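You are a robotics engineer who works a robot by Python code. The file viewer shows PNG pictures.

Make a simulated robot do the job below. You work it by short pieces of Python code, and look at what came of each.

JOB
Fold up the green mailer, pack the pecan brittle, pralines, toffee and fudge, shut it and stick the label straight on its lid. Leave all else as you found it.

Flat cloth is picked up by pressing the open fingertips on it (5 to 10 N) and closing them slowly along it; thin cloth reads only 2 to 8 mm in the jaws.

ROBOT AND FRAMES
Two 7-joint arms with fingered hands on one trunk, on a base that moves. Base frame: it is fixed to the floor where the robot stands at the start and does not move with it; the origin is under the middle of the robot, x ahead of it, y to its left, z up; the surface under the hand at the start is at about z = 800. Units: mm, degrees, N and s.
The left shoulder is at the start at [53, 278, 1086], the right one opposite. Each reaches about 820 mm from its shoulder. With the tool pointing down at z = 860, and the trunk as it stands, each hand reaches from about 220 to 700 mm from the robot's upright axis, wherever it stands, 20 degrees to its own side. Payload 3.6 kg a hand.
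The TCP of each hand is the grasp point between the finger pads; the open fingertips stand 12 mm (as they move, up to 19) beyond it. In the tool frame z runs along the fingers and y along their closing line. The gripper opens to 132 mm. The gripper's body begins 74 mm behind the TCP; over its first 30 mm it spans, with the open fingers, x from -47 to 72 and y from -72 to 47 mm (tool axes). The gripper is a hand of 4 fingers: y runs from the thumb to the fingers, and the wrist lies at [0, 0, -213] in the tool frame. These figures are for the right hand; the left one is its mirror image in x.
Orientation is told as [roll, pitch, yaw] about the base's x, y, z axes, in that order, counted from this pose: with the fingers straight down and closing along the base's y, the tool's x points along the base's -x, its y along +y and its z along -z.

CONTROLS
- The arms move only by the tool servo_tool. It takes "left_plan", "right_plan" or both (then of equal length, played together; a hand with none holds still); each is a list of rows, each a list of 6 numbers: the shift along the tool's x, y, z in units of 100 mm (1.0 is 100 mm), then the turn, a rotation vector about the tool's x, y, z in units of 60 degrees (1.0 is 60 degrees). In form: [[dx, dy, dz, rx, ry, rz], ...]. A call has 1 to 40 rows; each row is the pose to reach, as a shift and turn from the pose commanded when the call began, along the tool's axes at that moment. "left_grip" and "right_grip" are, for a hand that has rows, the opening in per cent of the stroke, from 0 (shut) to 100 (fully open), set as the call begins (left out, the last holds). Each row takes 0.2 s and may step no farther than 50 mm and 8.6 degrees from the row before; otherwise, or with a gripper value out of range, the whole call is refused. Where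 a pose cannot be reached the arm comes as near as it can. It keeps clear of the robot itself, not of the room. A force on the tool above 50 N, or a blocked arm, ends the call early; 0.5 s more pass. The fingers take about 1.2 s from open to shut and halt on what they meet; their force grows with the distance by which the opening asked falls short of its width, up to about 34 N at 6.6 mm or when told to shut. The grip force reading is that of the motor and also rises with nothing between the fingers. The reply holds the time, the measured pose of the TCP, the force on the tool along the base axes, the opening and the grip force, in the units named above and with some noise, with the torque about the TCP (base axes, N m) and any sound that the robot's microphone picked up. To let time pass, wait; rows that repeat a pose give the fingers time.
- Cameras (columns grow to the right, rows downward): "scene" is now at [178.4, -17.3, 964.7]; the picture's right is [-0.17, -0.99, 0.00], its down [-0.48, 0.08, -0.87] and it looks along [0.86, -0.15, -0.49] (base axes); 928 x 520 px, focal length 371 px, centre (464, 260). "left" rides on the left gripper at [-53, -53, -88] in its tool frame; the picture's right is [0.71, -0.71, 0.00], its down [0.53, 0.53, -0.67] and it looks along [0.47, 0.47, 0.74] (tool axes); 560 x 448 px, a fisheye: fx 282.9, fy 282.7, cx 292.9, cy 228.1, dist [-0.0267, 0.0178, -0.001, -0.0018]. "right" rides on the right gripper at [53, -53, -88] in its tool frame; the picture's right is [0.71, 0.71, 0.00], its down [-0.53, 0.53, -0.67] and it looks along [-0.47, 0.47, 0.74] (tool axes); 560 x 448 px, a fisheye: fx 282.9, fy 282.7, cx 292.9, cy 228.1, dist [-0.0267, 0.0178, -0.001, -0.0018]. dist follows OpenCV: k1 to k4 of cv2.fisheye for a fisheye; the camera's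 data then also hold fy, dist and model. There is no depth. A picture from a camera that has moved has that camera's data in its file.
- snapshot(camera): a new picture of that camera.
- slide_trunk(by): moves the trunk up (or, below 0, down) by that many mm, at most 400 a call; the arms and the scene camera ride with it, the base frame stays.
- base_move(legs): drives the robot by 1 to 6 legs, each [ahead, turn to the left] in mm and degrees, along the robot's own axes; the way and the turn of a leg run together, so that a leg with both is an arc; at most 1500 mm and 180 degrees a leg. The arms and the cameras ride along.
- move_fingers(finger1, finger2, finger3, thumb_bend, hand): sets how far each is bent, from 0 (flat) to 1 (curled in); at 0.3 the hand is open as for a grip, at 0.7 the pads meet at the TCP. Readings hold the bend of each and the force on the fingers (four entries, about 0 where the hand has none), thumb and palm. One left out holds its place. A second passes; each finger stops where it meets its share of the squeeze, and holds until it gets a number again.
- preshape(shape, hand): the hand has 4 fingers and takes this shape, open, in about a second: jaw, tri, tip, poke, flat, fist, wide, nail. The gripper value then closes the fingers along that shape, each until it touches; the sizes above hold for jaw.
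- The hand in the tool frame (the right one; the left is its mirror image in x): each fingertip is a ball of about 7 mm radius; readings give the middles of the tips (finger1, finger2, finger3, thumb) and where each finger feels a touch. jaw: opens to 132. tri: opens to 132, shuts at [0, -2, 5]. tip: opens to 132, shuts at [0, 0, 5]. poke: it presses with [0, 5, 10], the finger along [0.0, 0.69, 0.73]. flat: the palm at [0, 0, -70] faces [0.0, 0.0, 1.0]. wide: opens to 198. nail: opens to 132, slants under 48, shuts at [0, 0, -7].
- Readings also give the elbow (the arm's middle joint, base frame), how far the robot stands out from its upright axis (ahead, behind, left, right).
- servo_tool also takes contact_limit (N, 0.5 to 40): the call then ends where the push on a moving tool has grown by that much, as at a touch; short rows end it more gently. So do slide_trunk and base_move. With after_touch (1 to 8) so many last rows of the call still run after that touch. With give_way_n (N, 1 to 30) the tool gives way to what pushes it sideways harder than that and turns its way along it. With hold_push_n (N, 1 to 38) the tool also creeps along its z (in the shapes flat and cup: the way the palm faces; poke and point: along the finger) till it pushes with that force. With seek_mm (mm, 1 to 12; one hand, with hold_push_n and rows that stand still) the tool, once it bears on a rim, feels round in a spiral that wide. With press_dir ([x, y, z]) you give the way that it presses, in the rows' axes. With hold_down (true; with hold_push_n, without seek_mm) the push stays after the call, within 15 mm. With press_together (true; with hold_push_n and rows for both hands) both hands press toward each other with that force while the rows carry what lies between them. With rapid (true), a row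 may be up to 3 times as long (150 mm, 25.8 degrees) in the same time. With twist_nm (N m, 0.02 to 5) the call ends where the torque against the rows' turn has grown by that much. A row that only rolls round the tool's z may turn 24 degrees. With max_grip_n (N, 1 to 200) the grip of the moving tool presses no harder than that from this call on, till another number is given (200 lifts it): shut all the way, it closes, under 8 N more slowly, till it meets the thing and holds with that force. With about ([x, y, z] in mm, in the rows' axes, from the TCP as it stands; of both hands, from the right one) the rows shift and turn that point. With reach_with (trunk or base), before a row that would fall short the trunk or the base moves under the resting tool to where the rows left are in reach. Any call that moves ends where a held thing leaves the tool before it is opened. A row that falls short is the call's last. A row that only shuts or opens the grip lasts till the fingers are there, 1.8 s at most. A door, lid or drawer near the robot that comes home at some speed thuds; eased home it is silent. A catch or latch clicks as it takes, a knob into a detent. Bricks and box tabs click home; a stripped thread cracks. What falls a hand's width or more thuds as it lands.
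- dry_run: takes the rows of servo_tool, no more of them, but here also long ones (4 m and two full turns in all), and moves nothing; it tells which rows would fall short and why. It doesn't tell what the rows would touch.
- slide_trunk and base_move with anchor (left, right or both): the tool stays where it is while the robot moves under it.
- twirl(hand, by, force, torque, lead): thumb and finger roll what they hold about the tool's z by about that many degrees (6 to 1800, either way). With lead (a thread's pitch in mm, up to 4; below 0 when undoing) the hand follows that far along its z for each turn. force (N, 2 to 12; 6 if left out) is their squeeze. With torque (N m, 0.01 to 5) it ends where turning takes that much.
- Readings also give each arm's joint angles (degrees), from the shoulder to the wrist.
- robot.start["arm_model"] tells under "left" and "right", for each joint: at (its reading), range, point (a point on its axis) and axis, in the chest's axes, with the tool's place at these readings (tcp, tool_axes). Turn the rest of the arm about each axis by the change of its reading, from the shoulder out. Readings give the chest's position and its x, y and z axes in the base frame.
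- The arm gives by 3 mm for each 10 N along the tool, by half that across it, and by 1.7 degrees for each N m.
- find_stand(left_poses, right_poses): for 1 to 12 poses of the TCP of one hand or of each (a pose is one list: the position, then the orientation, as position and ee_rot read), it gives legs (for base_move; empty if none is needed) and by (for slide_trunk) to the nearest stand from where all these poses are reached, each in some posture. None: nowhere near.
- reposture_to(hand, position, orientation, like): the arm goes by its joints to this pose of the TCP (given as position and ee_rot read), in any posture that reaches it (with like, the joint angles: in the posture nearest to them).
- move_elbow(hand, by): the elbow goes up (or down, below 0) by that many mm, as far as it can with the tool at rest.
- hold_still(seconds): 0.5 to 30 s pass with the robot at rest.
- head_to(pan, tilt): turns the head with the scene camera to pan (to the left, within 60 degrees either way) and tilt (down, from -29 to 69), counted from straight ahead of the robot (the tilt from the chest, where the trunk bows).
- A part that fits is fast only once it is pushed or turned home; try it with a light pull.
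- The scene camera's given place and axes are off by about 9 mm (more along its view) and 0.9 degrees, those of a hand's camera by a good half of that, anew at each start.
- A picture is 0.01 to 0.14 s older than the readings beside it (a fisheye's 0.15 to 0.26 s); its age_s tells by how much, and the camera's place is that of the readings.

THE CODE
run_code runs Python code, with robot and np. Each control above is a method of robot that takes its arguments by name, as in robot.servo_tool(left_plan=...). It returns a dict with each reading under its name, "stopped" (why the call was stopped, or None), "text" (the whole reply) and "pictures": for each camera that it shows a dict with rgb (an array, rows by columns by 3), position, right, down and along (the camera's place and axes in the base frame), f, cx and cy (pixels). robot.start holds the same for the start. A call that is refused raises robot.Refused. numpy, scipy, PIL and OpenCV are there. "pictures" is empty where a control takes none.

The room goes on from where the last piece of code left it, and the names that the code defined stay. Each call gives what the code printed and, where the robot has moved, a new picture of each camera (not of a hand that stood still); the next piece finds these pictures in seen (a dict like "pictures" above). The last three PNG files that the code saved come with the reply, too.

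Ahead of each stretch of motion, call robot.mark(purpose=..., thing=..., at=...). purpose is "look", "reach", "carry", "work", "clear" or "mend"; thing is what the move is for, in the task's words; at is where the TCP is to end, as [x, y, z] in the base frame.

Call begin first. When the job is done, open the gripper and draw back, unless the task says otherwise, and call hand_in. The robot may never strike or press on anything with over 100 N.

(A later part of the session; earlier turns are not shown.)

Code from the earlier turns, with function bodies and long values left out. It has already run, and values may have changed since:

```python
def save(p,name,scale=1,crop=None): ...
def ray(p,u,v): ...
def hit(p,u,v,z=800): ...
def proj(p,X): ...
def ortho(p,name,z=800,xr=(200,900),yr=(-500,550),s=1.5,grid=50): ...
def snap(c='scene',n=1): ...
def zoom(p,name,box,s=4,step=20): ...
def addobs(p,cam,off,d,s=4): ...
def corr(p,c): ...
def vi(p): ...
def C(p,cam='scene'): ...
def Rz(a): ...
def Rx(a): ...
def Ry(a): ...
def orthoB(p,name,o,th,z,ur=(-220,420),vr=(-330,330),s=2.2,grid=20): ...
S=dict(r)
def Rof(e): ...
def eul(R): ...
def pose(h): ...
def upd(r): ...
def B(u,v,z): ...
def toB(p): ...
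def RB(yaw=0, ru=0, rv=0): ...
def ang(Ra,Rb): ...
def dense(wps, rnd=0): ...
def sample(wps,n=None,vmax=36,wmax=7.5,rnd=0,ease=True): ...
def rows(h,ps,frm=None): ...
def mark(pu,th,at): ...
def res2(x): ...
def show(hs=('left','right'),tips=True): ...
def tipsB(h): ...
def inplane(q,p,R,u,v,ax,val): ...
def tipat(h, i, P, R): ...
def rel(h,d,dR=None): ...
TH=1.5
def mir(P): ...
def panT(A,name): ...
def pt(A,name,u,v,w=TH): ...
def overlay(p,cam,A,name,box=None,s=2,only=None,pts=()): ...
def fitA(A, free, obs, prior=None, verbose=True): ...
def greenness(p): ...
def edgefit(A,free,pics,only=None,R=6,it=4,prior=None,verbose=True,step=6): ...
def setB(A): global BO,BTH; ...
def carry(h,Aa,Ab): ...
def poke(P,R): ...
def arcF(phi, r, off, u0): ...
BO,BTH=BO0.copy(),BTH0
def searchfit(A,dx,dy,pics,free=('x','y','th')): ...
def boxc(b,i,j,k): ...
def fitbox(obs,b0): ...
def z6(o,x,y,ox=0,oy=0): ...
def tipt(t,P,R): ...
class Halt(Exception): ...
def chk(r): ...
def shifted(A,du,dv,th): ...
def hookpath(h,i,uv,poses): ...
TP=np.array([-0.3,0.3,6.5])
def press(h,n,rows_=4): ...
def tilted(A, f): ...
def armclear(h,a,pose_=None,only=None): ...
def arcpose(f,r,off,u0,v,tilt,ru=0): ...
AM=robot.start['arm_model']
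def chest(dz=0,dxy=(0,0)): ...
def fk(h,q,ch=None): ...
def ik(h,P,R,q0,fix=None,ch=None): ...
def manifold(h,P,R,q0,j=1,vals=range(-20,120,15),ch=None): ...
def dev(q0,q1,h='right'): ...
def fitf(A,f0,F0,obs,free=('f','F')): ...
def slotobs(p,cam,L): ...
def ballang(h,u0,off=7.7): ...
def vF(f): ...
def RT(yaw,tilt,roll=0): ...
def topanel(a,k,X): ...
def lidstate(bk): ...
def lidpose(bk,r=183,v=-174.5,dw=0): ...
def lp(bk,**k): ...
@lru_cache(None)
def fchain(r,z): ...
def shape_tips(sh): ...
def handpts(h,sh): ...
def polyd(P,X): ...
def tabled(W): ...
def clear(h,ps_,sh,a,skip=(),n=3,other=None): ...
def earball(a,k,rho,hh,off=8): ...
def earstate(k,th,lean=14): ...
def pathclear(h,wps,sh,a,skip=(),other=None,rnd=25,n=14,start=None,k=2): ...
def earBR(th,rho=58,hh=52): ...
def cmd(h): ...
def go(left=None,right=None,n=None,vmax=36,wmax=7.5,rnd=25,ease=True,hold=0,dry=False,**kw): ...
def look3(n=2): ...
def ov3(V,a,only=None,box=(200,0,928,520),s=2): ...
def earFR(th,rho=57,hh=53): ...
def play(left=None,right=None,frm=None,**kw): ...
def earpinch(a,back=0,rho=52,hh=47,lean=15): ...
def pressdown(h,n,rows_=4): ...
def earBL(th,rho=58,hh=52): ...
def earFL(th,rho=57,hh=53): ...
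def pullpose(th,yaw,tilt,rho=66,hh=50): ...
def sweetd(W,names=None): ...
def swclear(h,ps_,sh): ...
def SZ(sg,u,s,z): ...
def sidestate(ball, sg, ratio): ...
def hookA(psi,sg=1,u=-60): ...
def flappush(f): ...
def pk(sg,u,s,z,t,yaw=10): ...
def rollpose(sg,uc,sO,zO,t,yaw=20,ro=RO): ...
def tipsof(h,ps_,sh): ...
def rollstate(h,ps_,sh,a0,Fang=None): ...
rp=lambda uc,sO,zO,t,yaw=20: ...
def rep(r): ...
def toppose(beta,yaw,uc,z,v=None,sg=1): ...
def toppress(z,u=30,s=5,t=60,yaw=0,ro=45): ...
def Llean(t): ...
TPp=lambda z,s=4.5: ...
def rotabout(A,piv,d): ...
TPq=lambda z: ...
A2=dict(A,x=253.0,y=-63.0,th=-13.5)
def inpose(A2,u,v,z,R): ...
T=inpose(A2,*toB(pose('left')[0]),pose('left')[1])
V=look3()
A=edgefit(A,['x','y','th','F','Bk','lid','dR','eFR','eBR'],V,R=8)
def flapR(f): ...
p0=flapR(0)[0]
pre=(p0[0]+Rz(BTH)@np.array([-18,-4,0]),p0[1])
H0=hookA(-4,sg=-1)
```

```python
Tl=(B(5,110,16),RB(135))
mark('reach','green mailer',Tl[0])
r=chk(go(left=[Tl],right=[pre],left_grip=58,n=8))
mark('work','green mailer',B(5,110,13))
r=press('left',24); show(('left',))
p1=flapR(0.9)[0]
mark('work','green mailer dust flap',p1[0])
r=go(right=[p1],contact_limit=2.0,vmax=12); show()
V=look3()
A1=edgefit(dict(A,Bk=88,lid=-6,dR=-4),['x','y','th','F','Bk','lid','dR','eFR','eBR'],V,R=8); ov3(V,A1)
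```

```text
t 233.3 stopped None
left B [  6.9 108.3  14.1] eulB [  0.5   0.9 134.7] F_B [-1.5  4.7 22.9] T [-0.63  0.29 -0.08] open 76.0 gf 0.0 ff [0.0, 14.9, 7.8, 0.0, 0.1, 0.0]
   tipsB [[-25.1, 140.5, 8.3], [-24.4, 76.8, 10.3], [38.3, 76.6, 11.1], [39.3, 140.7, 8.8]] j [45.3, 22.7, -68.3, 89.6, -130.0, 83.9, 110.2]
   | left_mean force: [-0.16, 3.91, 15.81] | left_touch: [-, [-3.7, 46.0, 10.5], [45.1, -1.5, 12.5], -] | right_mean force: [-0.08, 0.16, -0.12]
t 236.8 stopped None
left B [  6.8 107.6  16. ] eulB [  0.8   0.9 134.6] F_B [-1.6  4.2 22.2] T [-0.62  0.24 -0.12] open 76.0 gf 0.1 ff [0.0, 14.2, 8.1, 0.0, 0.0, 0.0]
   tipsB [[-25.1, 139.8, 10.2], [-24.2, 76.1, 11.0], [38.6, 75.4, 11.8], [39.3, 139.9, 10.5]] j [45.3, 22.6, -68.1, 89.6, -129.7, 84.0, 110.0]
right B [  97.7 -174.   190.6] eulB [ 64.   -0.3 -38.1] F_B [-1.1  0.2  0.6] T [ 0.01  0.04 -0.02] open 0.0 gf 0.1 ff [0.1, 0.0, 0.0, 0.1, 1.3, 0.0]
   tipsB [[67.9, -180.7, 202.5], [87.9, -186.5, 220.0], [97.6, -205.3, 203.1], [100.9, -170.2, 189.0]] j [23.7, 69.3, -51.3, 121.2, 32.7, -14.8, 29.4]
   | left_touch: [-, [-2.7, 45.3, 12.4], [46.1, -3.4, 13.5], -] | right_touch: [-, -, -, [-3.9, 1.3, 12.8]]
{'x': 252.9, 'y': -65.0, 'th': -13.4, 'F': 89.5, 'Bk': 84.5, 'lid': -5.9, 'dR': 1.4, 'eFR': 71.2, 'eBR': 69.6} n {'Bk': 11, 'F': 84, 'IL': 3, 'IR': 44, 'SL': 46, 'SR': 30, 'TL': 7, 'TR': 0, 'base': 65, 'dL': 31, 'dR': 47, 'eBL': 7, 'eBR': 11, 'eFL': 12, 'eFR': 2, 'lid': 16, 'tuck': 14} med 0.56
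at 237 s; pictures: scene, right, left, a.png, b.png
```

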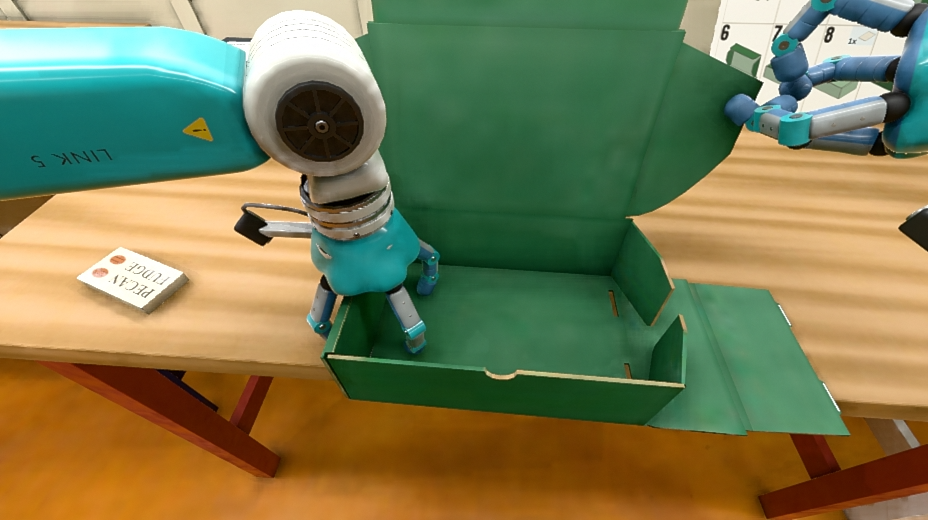

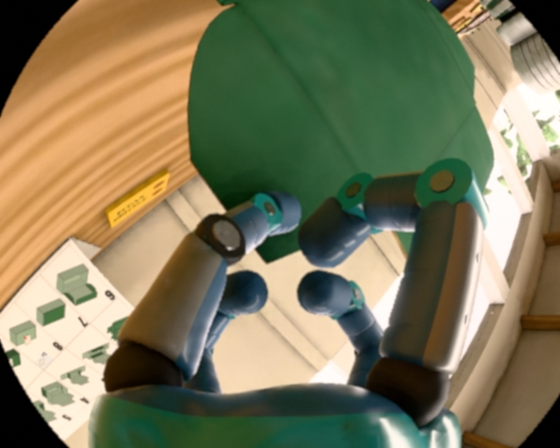

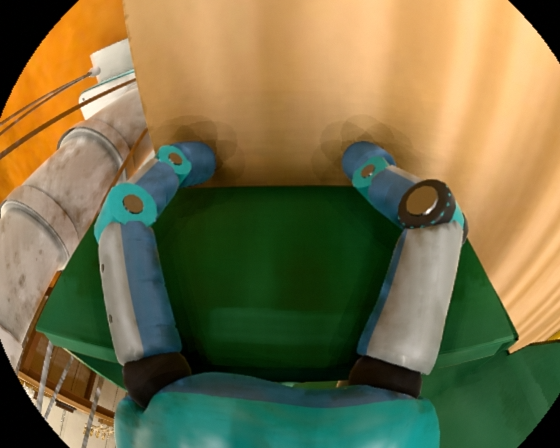

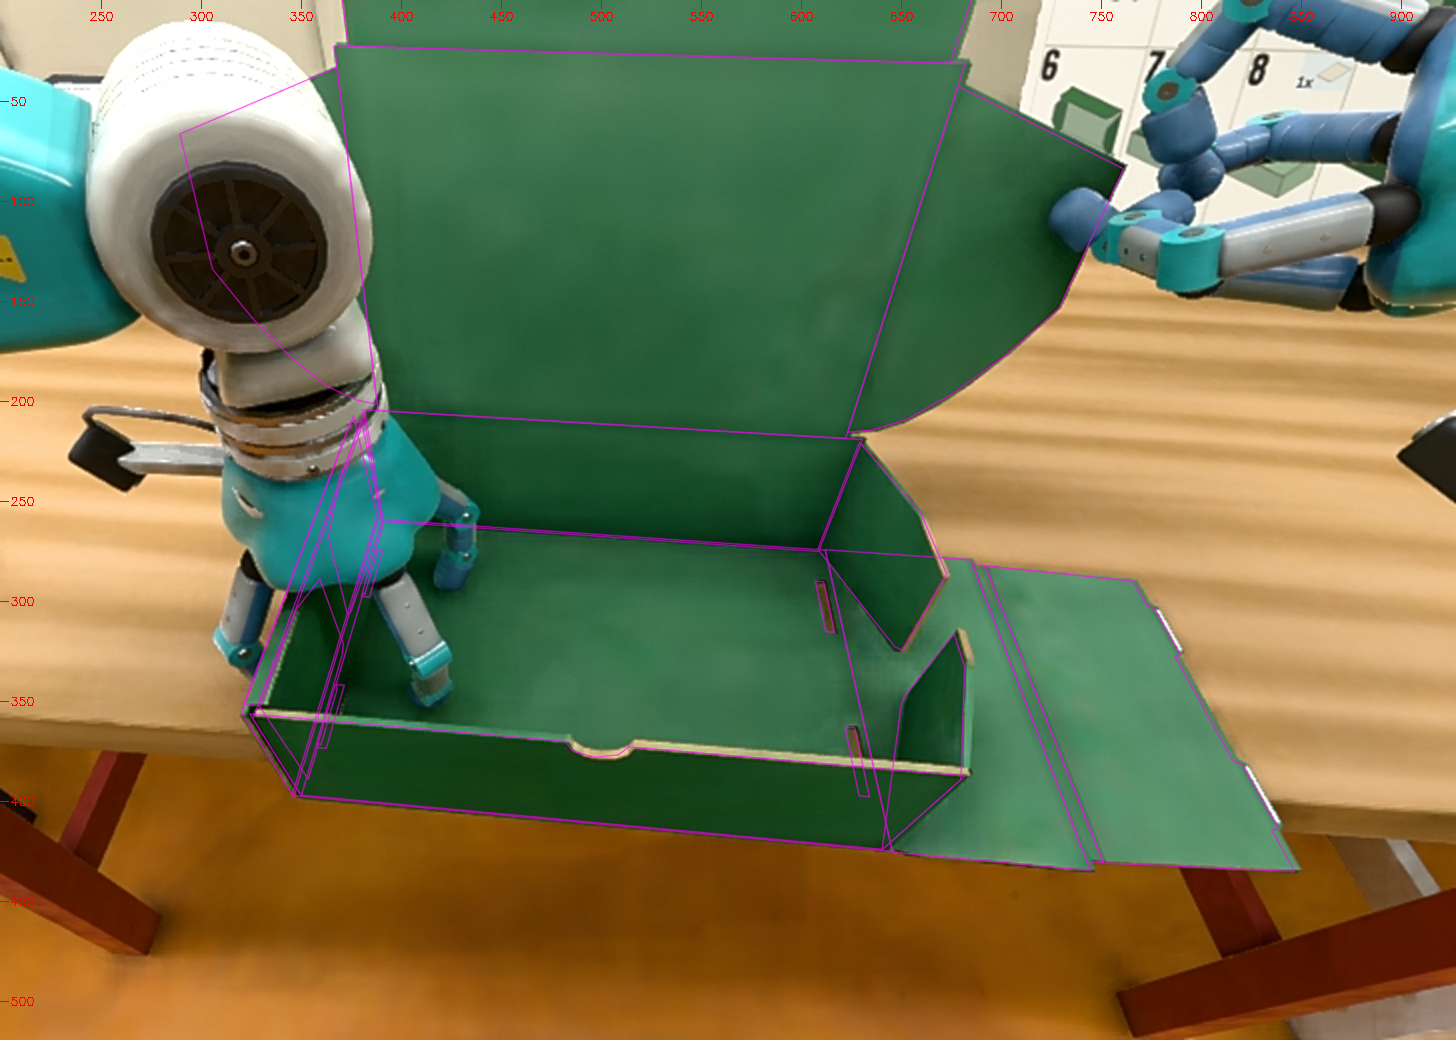

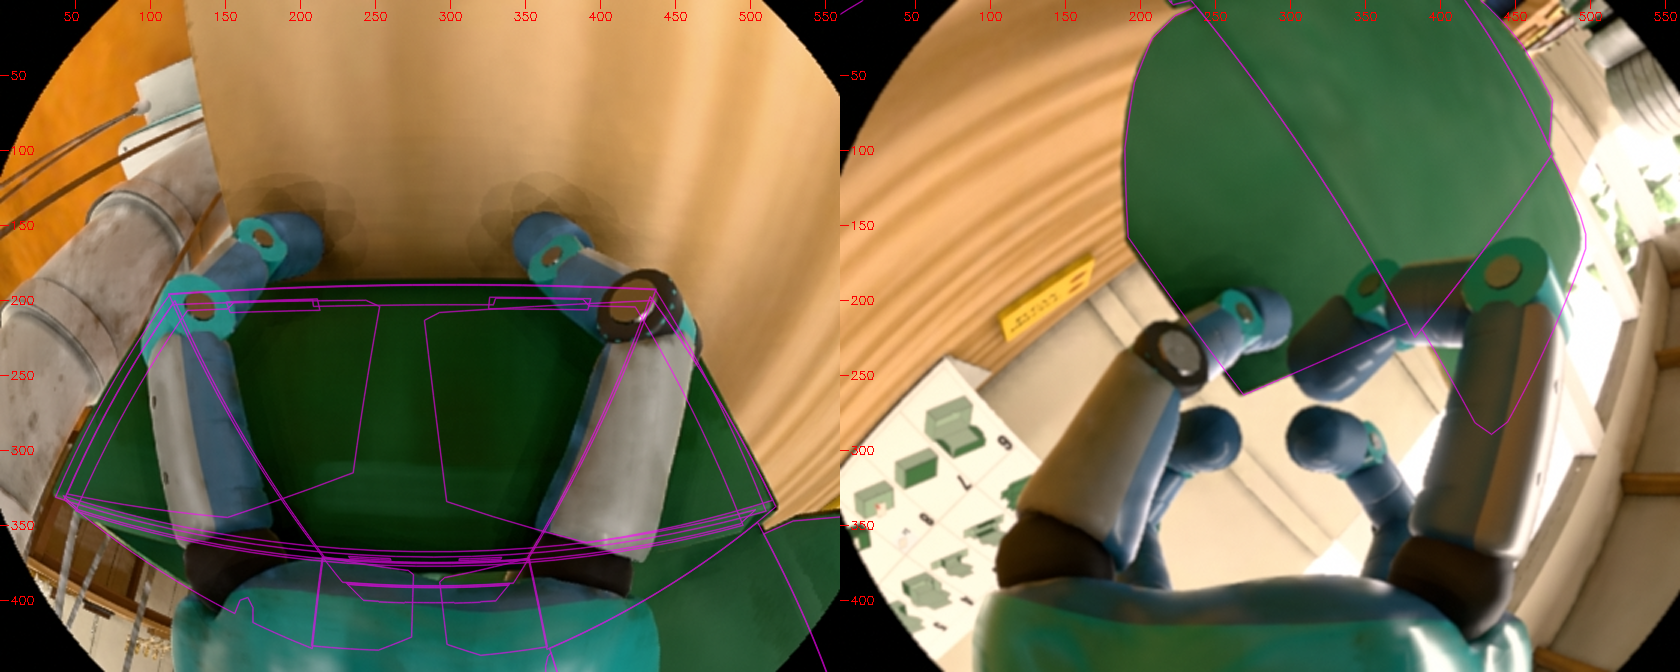

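```python
A=dict(A1); setB(A)
H0=hookA(-4.5,sg=-1,u=-62)
Hpre=(H0[0]+Rz(BTH)@np.array([-3,-32,-2]),H0[1])
Hup=(H0[0]+Rz(BTH)@np.array([-3,-38,35]),H0[1])
pathclear('right',[Hup,Hpre,H0],'poke',A,n=16,rnd=15)
print(go(right=[Hup,Hpre,H0],dry=True,rnd=15))
q=np.array(S['right_joint angles']);
for P_ in [Hpre,H0,hookA(20,-1),pk(-1,-60,-127,71,64),pk(-1,-60,-73,120,66),pk(-1,-55,-8,123,59)]:
    q,e=ik('right',P_[0],P_[1],q); print(q.round(0),round(e,1), toB(P_[0]+P_[1]@np.array([53,-53,-88])).round(0), toB(P_[0]+P_[1]@np.array([0,0,-213])).round(0))
print(AM['right']['range'])
```

```text
0 [  85. -183.  178.] [(9.0, 'dR', 'tip3'), (57.9, 'lid', 'tip3')]
  1 [  72. -194.  166.] [(19.5, 'dR', 'tip3'), (71.7, 'lid', 'tip3')]
  2 [  60. -205.  153.] [(32.6, 'dR', 'tip3'), (85.9, 'lid', 'tip3')]
  3 [  47. -216.  141.] [(49.2, 'dR', 'tip3'), (86.7, 'eBR', 'tip3')]
  4 [  34. -228.  128.] [(67.8, 'dR', 'tip3'), (87.6, 'eBR', 'tip3')]
  5 [  22. -239.  116.] [(86.2, 'dR', 'f1l2'), (89.6, 'eBR', 'tip3')]
  6 [   9. -250.  104.] [(90.9, 'IR', 'f3l2'), (92.6, 'table', 'f3l2')]
  7 [  -4. -261.   91.] [(78.6, 'IR', 'f3l2'), (80.4, 'table', 'f3l2')]
  8 [ -17. -272.   79.] [(66.2, 'IR', 'f3l2'), (68.0, 'table', 'f3l2')]
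  9 [ -29. -283.   66.] [(53.8, 'IR', 'tip3'), (55.5, 'table', 'tip3')]
  10 [ -42. -294.   54.] [(41.2, 'IR', 'tip3'), (43.0, 'table', 'tip3')]
  11 [ -55. -305.   41.] [(30.4, 'IR', 'tip3'), (31.3, 'table', 'tip3')]
  12 [ -66. -315.   27.] [(22.6, 'IR', 'tip3'), (22.6, 'table', 'tip3')]
  13 [ -68. -314.    6.] [(13.6, 'IR', 'tip3'), (14.6, 'table', 'tip3')]
  14 [ -67. -300.   -8.] [(2.9, 'table', 'f2l2'), (7.5, 'IR', 'tip3')]
  15 [ -65. -279.   -7.] [(1.8, 'IR', 'f3l2'), (3.8, 'table', 'f2l2')]
every row is in reach
right fingertips at the last pose, as now bent (base frame): [[97.0, -319.0, 808.0], [117.0, -323.0, 825.0], [123.0, -346.0, 813.0], [128.0, -317.0, 790.0]]
[ -4.  73. -57. 108.  18.   3.  13.] 0.0 [-167. -370.    6.] [-161. -438.  135.]
[ -4.  69. -55. 111.  17.  -3.  13.] 0.0 [-164. -338.    8.] [-158. -406.  137.]
[ 11.  81. -69. 118.  19.   4.  20.] 0.0 [-152. -339.   65.] [-135. -417.  188.]
[ 23.  80. -81. 106.   6.  31.  32.] 0.0 [-131. -351.   65.] [ -95. -448.  167.]
[ 26.  81. -80. 118.   7.  21.  34.] 0.0 [-131. -297.  110.] [ -95. -397.  209.]
[ 40.  74. -89. 126.  10.   1.  37.] 0.0 [-126. -232.  126.] [ -88. -320.  236.]
[[-66.0, 170.0], [-23.0, 147.0], [-147.0, 147.0], [2.0, 144.0], [-164.0, 164.0], [-115.0, 115.0], [-172.0, 172.0]]
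at 237 s; pictures: scene
```

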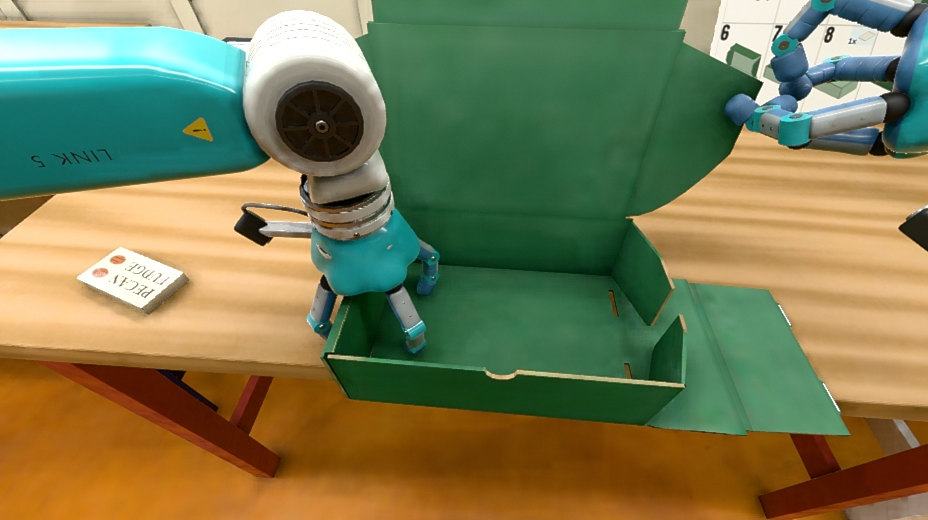

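```python
for yaw,t,ro in((-24,47,-9),(-20,47,-14),(-24,44,-14),(-24,44,-18),(-18,44,-12),(-24,47,-20)):
    H=poke(SZ(-1,-62,-149,-10.5),RT(yaw,t,ro)); Hp=(H[0]+Rz(BTH)@np.array([-2,-30,-1]),H[1])
    print(yaw,t,ro,clear('right',H,'poke',A,n=2),clear('right',Hp,'poke',A,n=2))
```

```text
-24 47 -9 [(1.4, 'IR', 'f3l2'), (4.2, 'table', 'f2l2')] [(3.4, 'table', 'f2l2'), (13.4, 'IR', 'tip3')]
-20 47 -14 [(1.5, 'IR', 'f3l2'), (6.0, 'table', 'f2l2')] [(5.3, 'table', 'f2l2'), (13.4, 'IR', 'tip3')]
-24 44 -14 [(0.7, 'IR', 'f3l2'), (7.5, 'table', 'f2l2')] [(7.1, 'table', 'f2l2'), (13.4, 'IR', 'tip3')]
-24 44 -18 [(0.7, 'IR', 'f3l2'), (9.5, 'table', 'f2l2')] [(9.5, 'table', 'f2l2'), (13.3, 'IR', 'tip3')]
-18 44 -12 [(0.8, 'IR', 'f3l2'), (6.6, 'table', 'f2l2')] [(5.6, 'table', 'f2l2'), (13.4, 'IR', 'tip3')]
-24 47 -20 [(1.6, 'IR', 'f3l2'), (9.5, 'table', 'f2l2')] [(9.8, 'table', 'f2l2'), (13.4, 'IR', 'tip3')]
at 237 s; pictures: none, as the robot has not moved
```

```python
H0=poke(SZ(-1,-62,-149,-10.5),RT(-24,46,-17))
Hpre=(H0[0]+Rz(BTH)@np.array([-3,-32,-2]),H0[1])
Hup=(H0[0]+Rz(BTH)@np.array([-3,-38,35]),H0[1])
mark('reach','green mailer right side wall',H0[0])
r=chk(go(right=[Hup,Hpre],rnd=15))
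H1=poke(SZ(-1,-60,-145,14),RT(-22,50,-10))
mark('work','green mailer right side wall',H1[0])
r=go(right=[H0,H1],rnd=6,contact_limit=4,vmax=12); show()
V=look3()
b=pose('right')[0]+pose('right')[1]@TP
a=sidestate(b,-1,0.4)
A1=edgefit(dict(a,Bk=87,lid=-4,dR=4),['x','y','th','F','Bk','lid','dR','eFR','eBR','SR','IR'],V,R=8); ov3(V,A1)
```

```text
t 242.2 stopped None
left B [  4.5 110.6  15.2] eulB [  0.7   1.1 134.8] F_B [-1.4  5.6 25.3] T [-0.71  0.25 -0.17] open 76.5 gf 0.0 ff [0.0, 16.5, 9.3, 0.1, 0.0, 0.0]
   tipsB [[-27.4, 142.7, 9.2], [-27.5, 78.6, 11.0], [36.1, 78.7, 9.1], [36.9, 143.0, 9.7]] j [45.3, 22.7, -68.1, 89.8, -129.8, 83.9, 109.9]
right B [ -63.1 -277.5   17.8] eulB [ 50.3  -6.6 -30.1] F_B [-0.6  0.2 -0.8] T [0.03 0.02 0.02] open 0.0 gf 0.1 ff [0.0, 0.1, 0.1, 0.0, 0.6, 0.0]
   tipsB [[-91.5, -284.4, 32.7], [-70.5, -283.0, 49.9], [-58.9, -304.3, 37.8], [-61.1, -275.7, 14.3]] j [-6.1, 72.2, -52.8, 114.3, 11.2, -1.2, 19.5]
   | left_touch: [-, [-2.5, 45.6, 12.7], [46.4, -2.2, 12.8], -] | right_touch: [-, -, -, [-0.1, 5.7, 2.3]]
{'x': 253.1, 'y': -64.5, 'th': -13.6, 'F': 89.3, 'Bk': 84.6, 'lid': -1.7, 'dR': 6.5, 'eFR': 49.7, 'eBR': 70.1, 'SR': 6.4, 'IR': 3.9} n {'Bk': 30, 'F': 167, 'IL': 9, 'IR': 45, 'SL': 67, 'SR': 51, 'TL': 8, 'TR': 6, 'base': 137, 'dL': 5, 'dR': 33, 'eBL': 7, 'eBR': 24, 'eFL': 35, 'eFR': 12, 'lid': 14, 'tuck': 4} med 0.86
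at 242 s; pictures: scene, right, a.png, b.png
```

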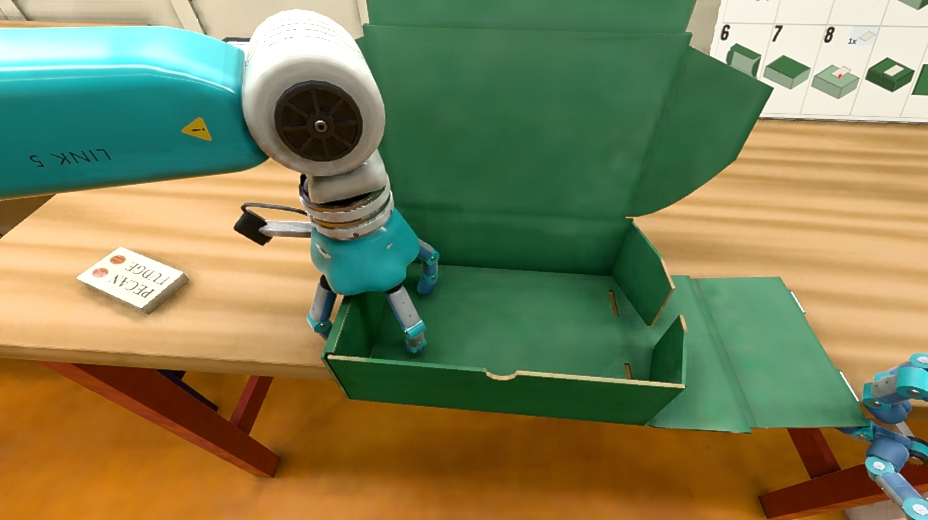

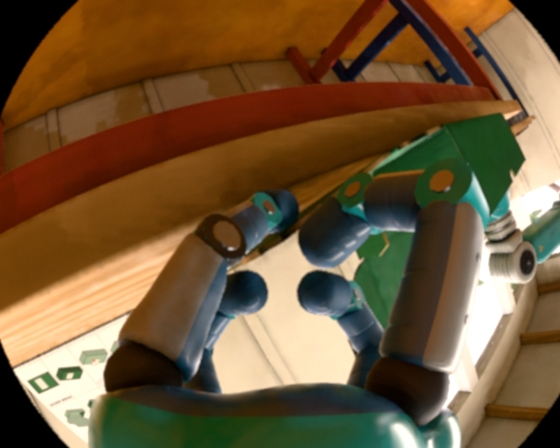

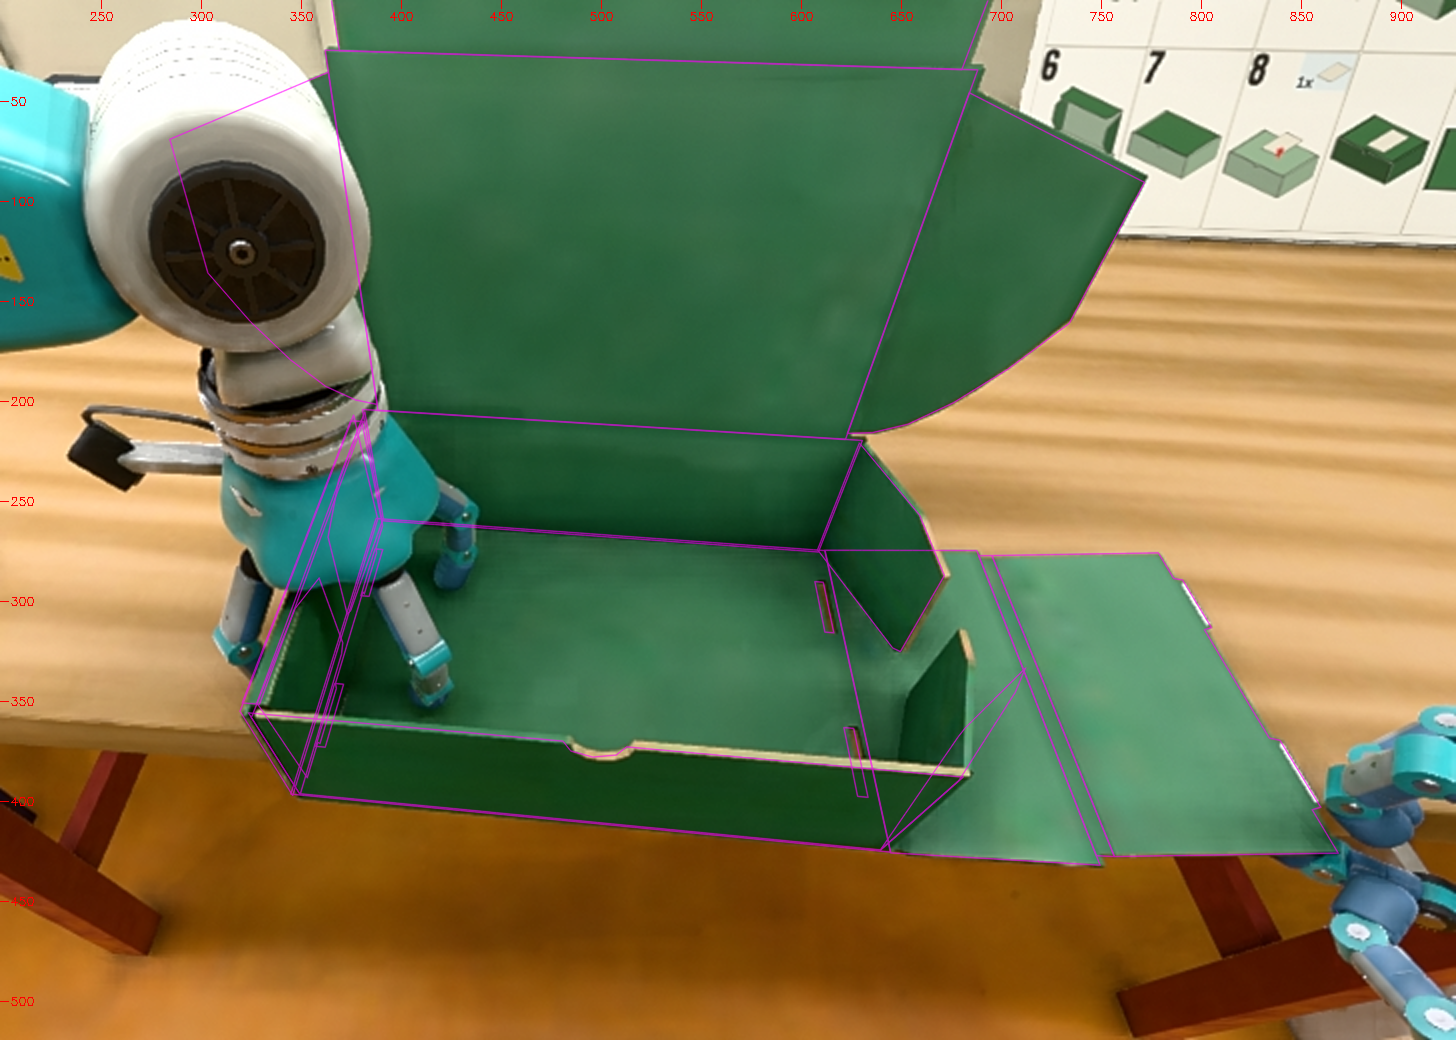

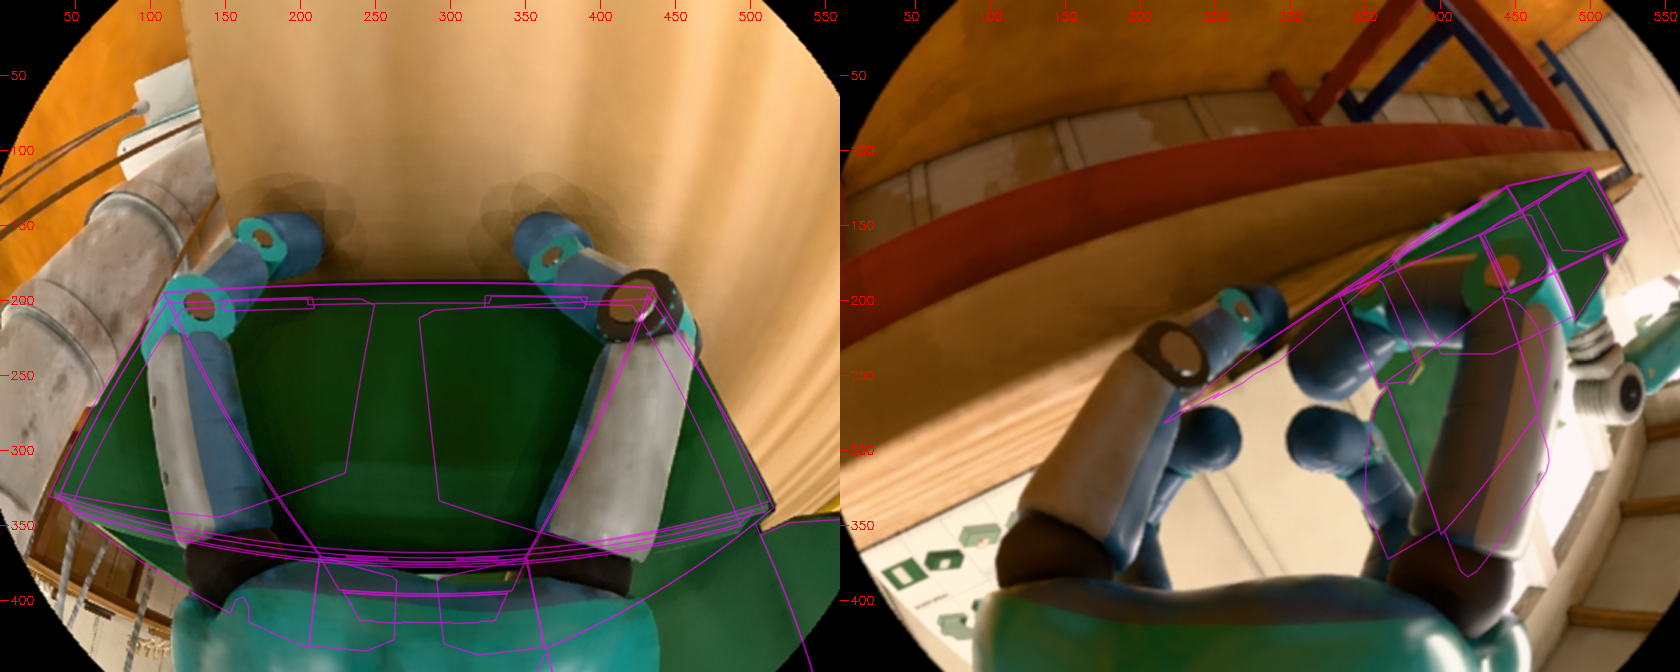

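```python
A=dict(A1,eFR=71); setB(A)
W=[poke(SZ(-1,-60,-139,42),RT(-17,57,-5)),pk(-1,-60,-127,71,64,13),pk(-1,-60,-107,98,66)]
mark('work','green mailer right side wall',W[-1][0])
r=go(right=W,contact_limit=4,vmax=14); show()
V=look3()
b=pose('right')[0]+pose('right')[1]@TP
a=sidestate(b,-1,0.7); print(a['SR'],a['TR'],a['IR'])
A1=edgefit(dict(a,eFR=76,eBR=76),['F','Bk','lid','dR','eFR','eBR','SR','IR'],V,R=10); ov3(V,A1)
```

```text
t 246.4 stopped None
left B [  6.  110.4  14.7] eulB [  0.7   1.1 134.8] F_B [ 0.6  5.8 24.8] T [-0.67  0.28 -0.21] open 76.4 gf 0.0 ff [0.1, 16.3, 8.1, 0.0, 0.0, 0.1]
   tipsB [[-26.0, 142.4, 8.7], [-26.1, 77.9, 9.9], [38.4, 77.6, 10.6], [38.4, 142.8, 9.2]] j [45.3, 22.8, -68.1, 89.7, -129.8, 83.9, 109.8]
right B [ -61.1 -240.4  102.2] eulB [66.2  0.3 -9.7] F_B [ 0.  -1.7 -0.5] T [-0.05  0.01  0.02] open 0.0 gf 0.2 ff [0.0, 0.1, 0.0, 0.1, 1.8, 0.0]
   tipsB [[-84.1, -260.9, 113.4], [-63.7, -257.1, 131.0], [-46.3, -268.4, 113.5], [-60.8, -236.1, 100.8]] j [20.7, 81.3, -75.8, 112.0, 3.8, 29.1, 35.1]
   | left_touch: [-, [-3.2, 46.5, 12.1], [47.2, -1.5, 12.7], -] | right_touch: [-, -, -, [3.4, 2.9, 11.6]]
34.5 12.075 12.075
{'F': 86.7, 'Bk': 85.3, 'lid': -2.8, 'dR': 5.9, 'eFR': 74.2, 'eBR': -89.0, 'SR': 23.9, 'IR': 34.8} n {'Bk': 17, 'F': 134, 'IL': 13, 'IR': 77, 'SL': 68, 'SR': 73, 'TL': 15, 'TR': 25, 'base': 121, 'dL': 28, 'dR': 50, 'eBL': 10, 'eBR': 17, 'eFL': 35, 'eFR': 13, 'lid': 14, 'tuck': 9} med 0.59
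at 246 s; pictures: scene, right, a.png, b.png
```

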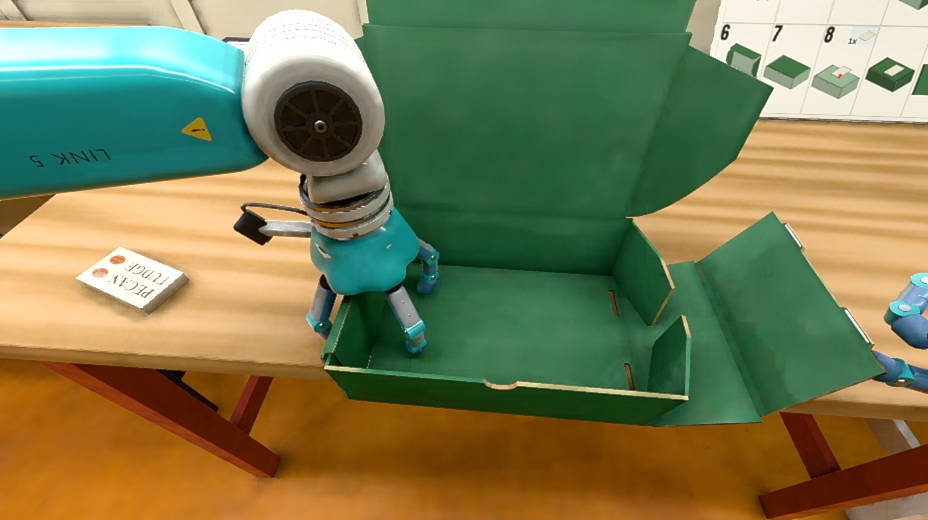

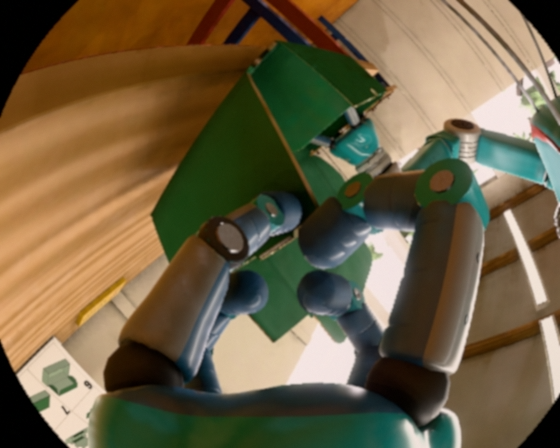

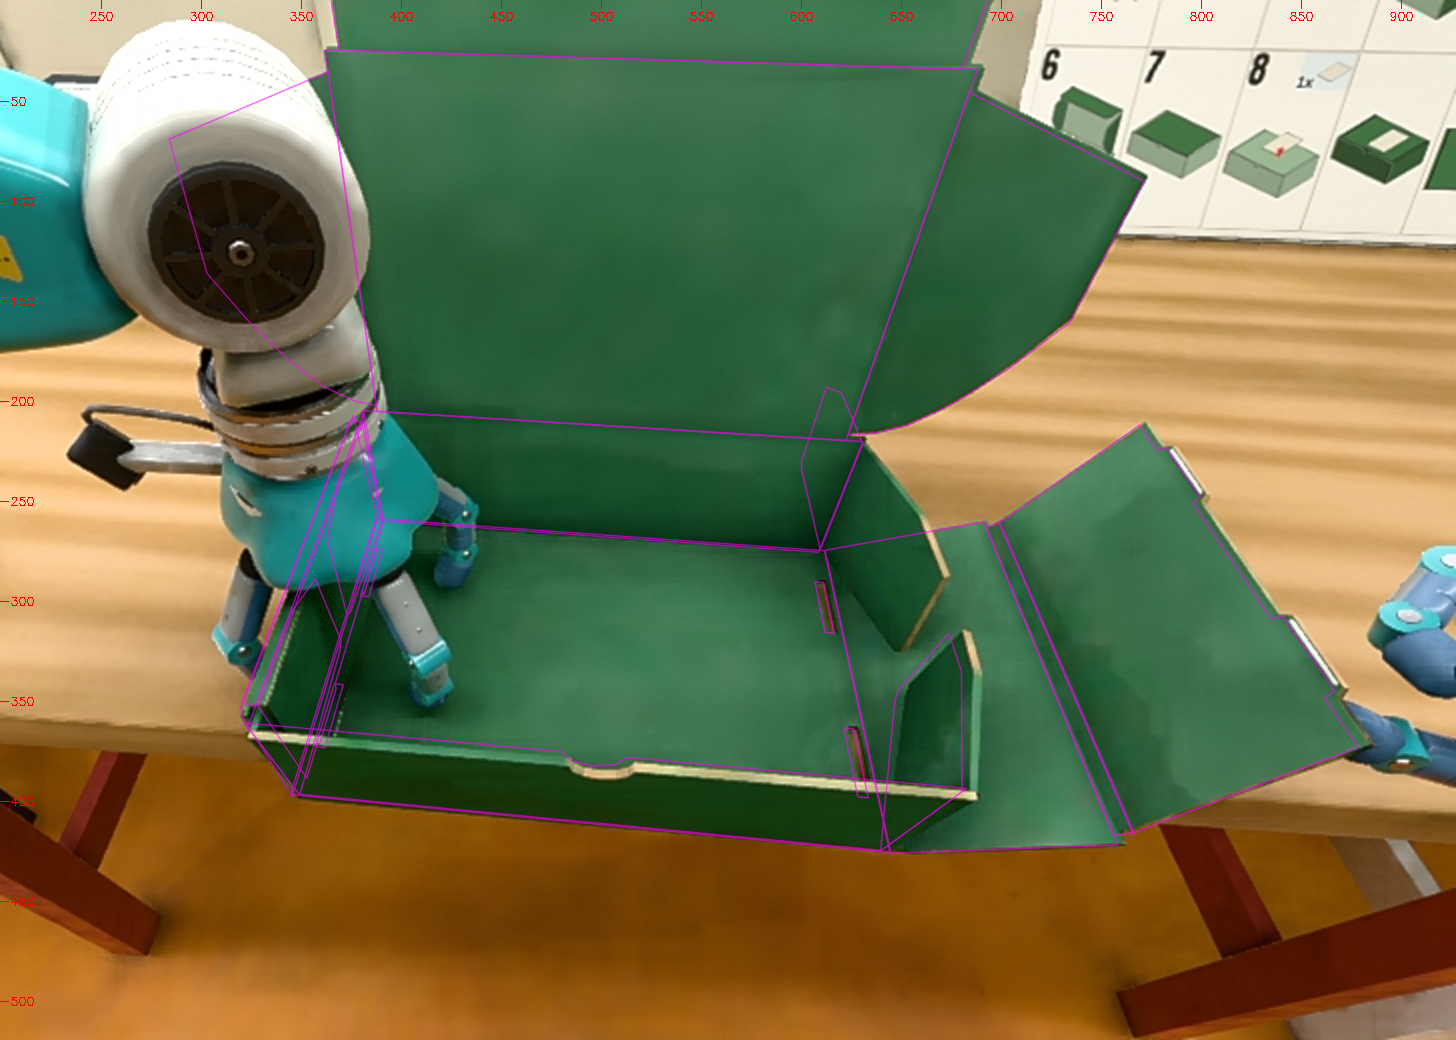

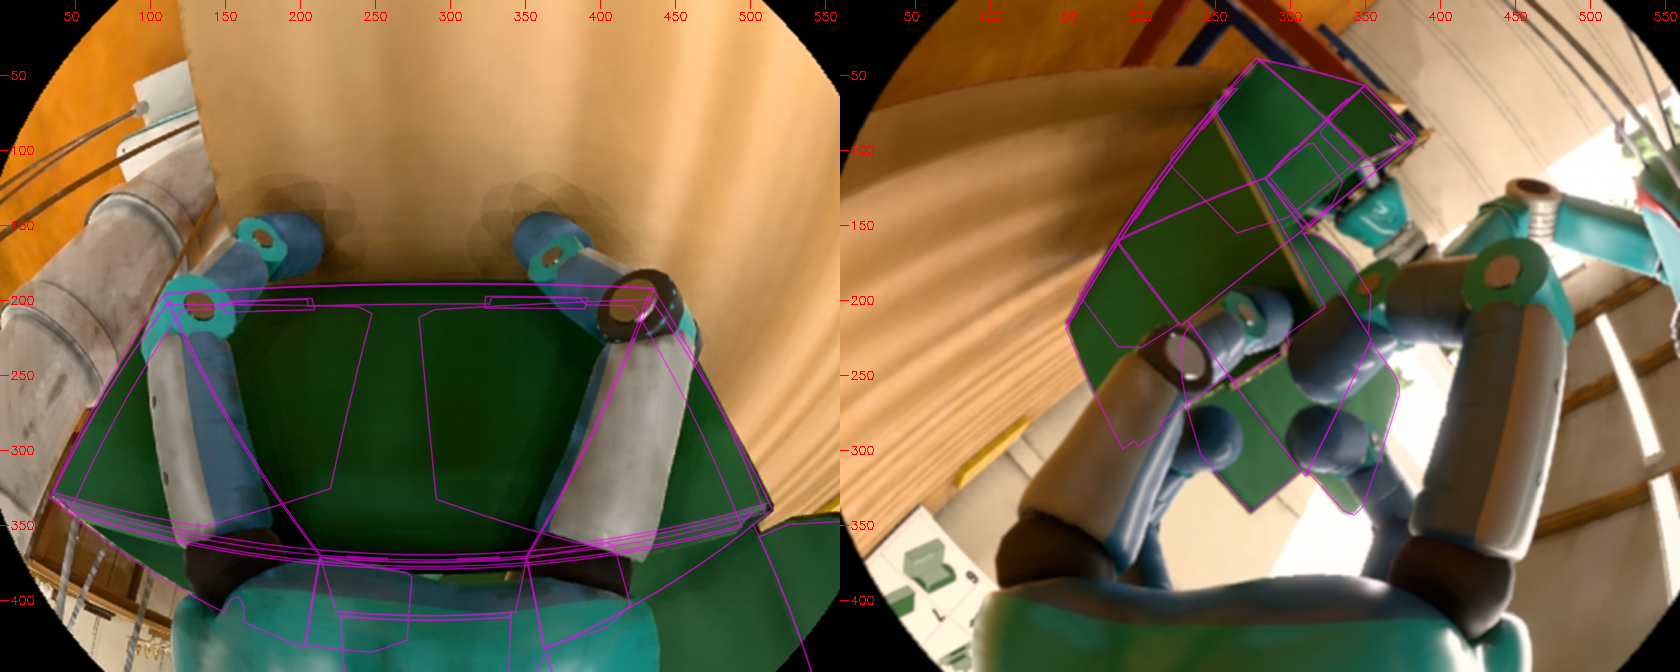

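```python
A1=dict(A1,eBR=70,eFR=71,F=83.5,Bk=84.6)
A1=edgefit(A1,['F','Bk','lid','SR','IR'],V,R=4,prior={'F':2,'Bk':2})
A1=edgefit(A1,['eFR','eBR'],V[:1],R=3,prior={'eFR':2,'eBR':2})
overlay(V[0][0],'scene',A1,'a.png',box=(560,190,900,440),s=4)
zoom(V[0][0],'b.png',(300,250,460,420),s=6)
b=pose('right')[0]+pose('right')[1]@np.array(S['right_fingertips'][3])
print(topanel(A1,'IR',b))
for k,u in(('eFR',-82),('eBR',82)):
    X=pt(A1,k,u,-193,0.75); X2=pt(A1,k,u*85/82,-197.5,0.75); print(k,toB(X).round(1),topanel(A1,'SR',X).round(1),topanel(A1,'SR',X2).round(1))
for k,u in(('eFL',-152),('eBL',152)):
    print(k,toB(pt(A1,k,u,172.5,0.75)).round(1))
```

```text
{'F': 86.6, 'Bk': 85.1, 'lid': -2.6, 'SR': 23.8, 'IR': 34.9} n {'Bk': 17, 'F': 133, 'IL': 13, 'IR': 77, 'SL': 71, 'SR': 70, 'TL': 16, 'TR': 25, 'base': 121, 'dL': 27, 'dR': 49, 'eBL': 10, 'eBR': 26, 'eFL': 35, 'eFR': 17, 'lid': 13, 'tuck': 9} med 0.56
{'eFR': 70.8, 'eBR': 67.8} n {'Bk': 0, 'F': 56, 'IL': 2, 'IR': 40, 'SL': 20, 'SR': 30, 'TL': 7, 'TR': 0, 'base': 44, 'dL': 2, 'dR': 28, 'eBL': 0, 'eBR': 9, 'eFL': 12, 'eFR': 6, 'lid': 10, 'tuck': 3} med 0.61
[ -60.8  -283.26   -8.69]
eFR [ -14.7 -146.2    6.4] [ -14.7 -146.9   -2. ] [ -10.6 -149.5    0.4]
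eBR [  16.1 -149.6    7.9] [  16.1 -150.6   -1.9] [  12.2 -153.5    0.4]
eFL [-35.4 123.3  75.2]
eBL [ 37.4 123.3  76.4]
at 246 s; pictures: a.png, b.png
```

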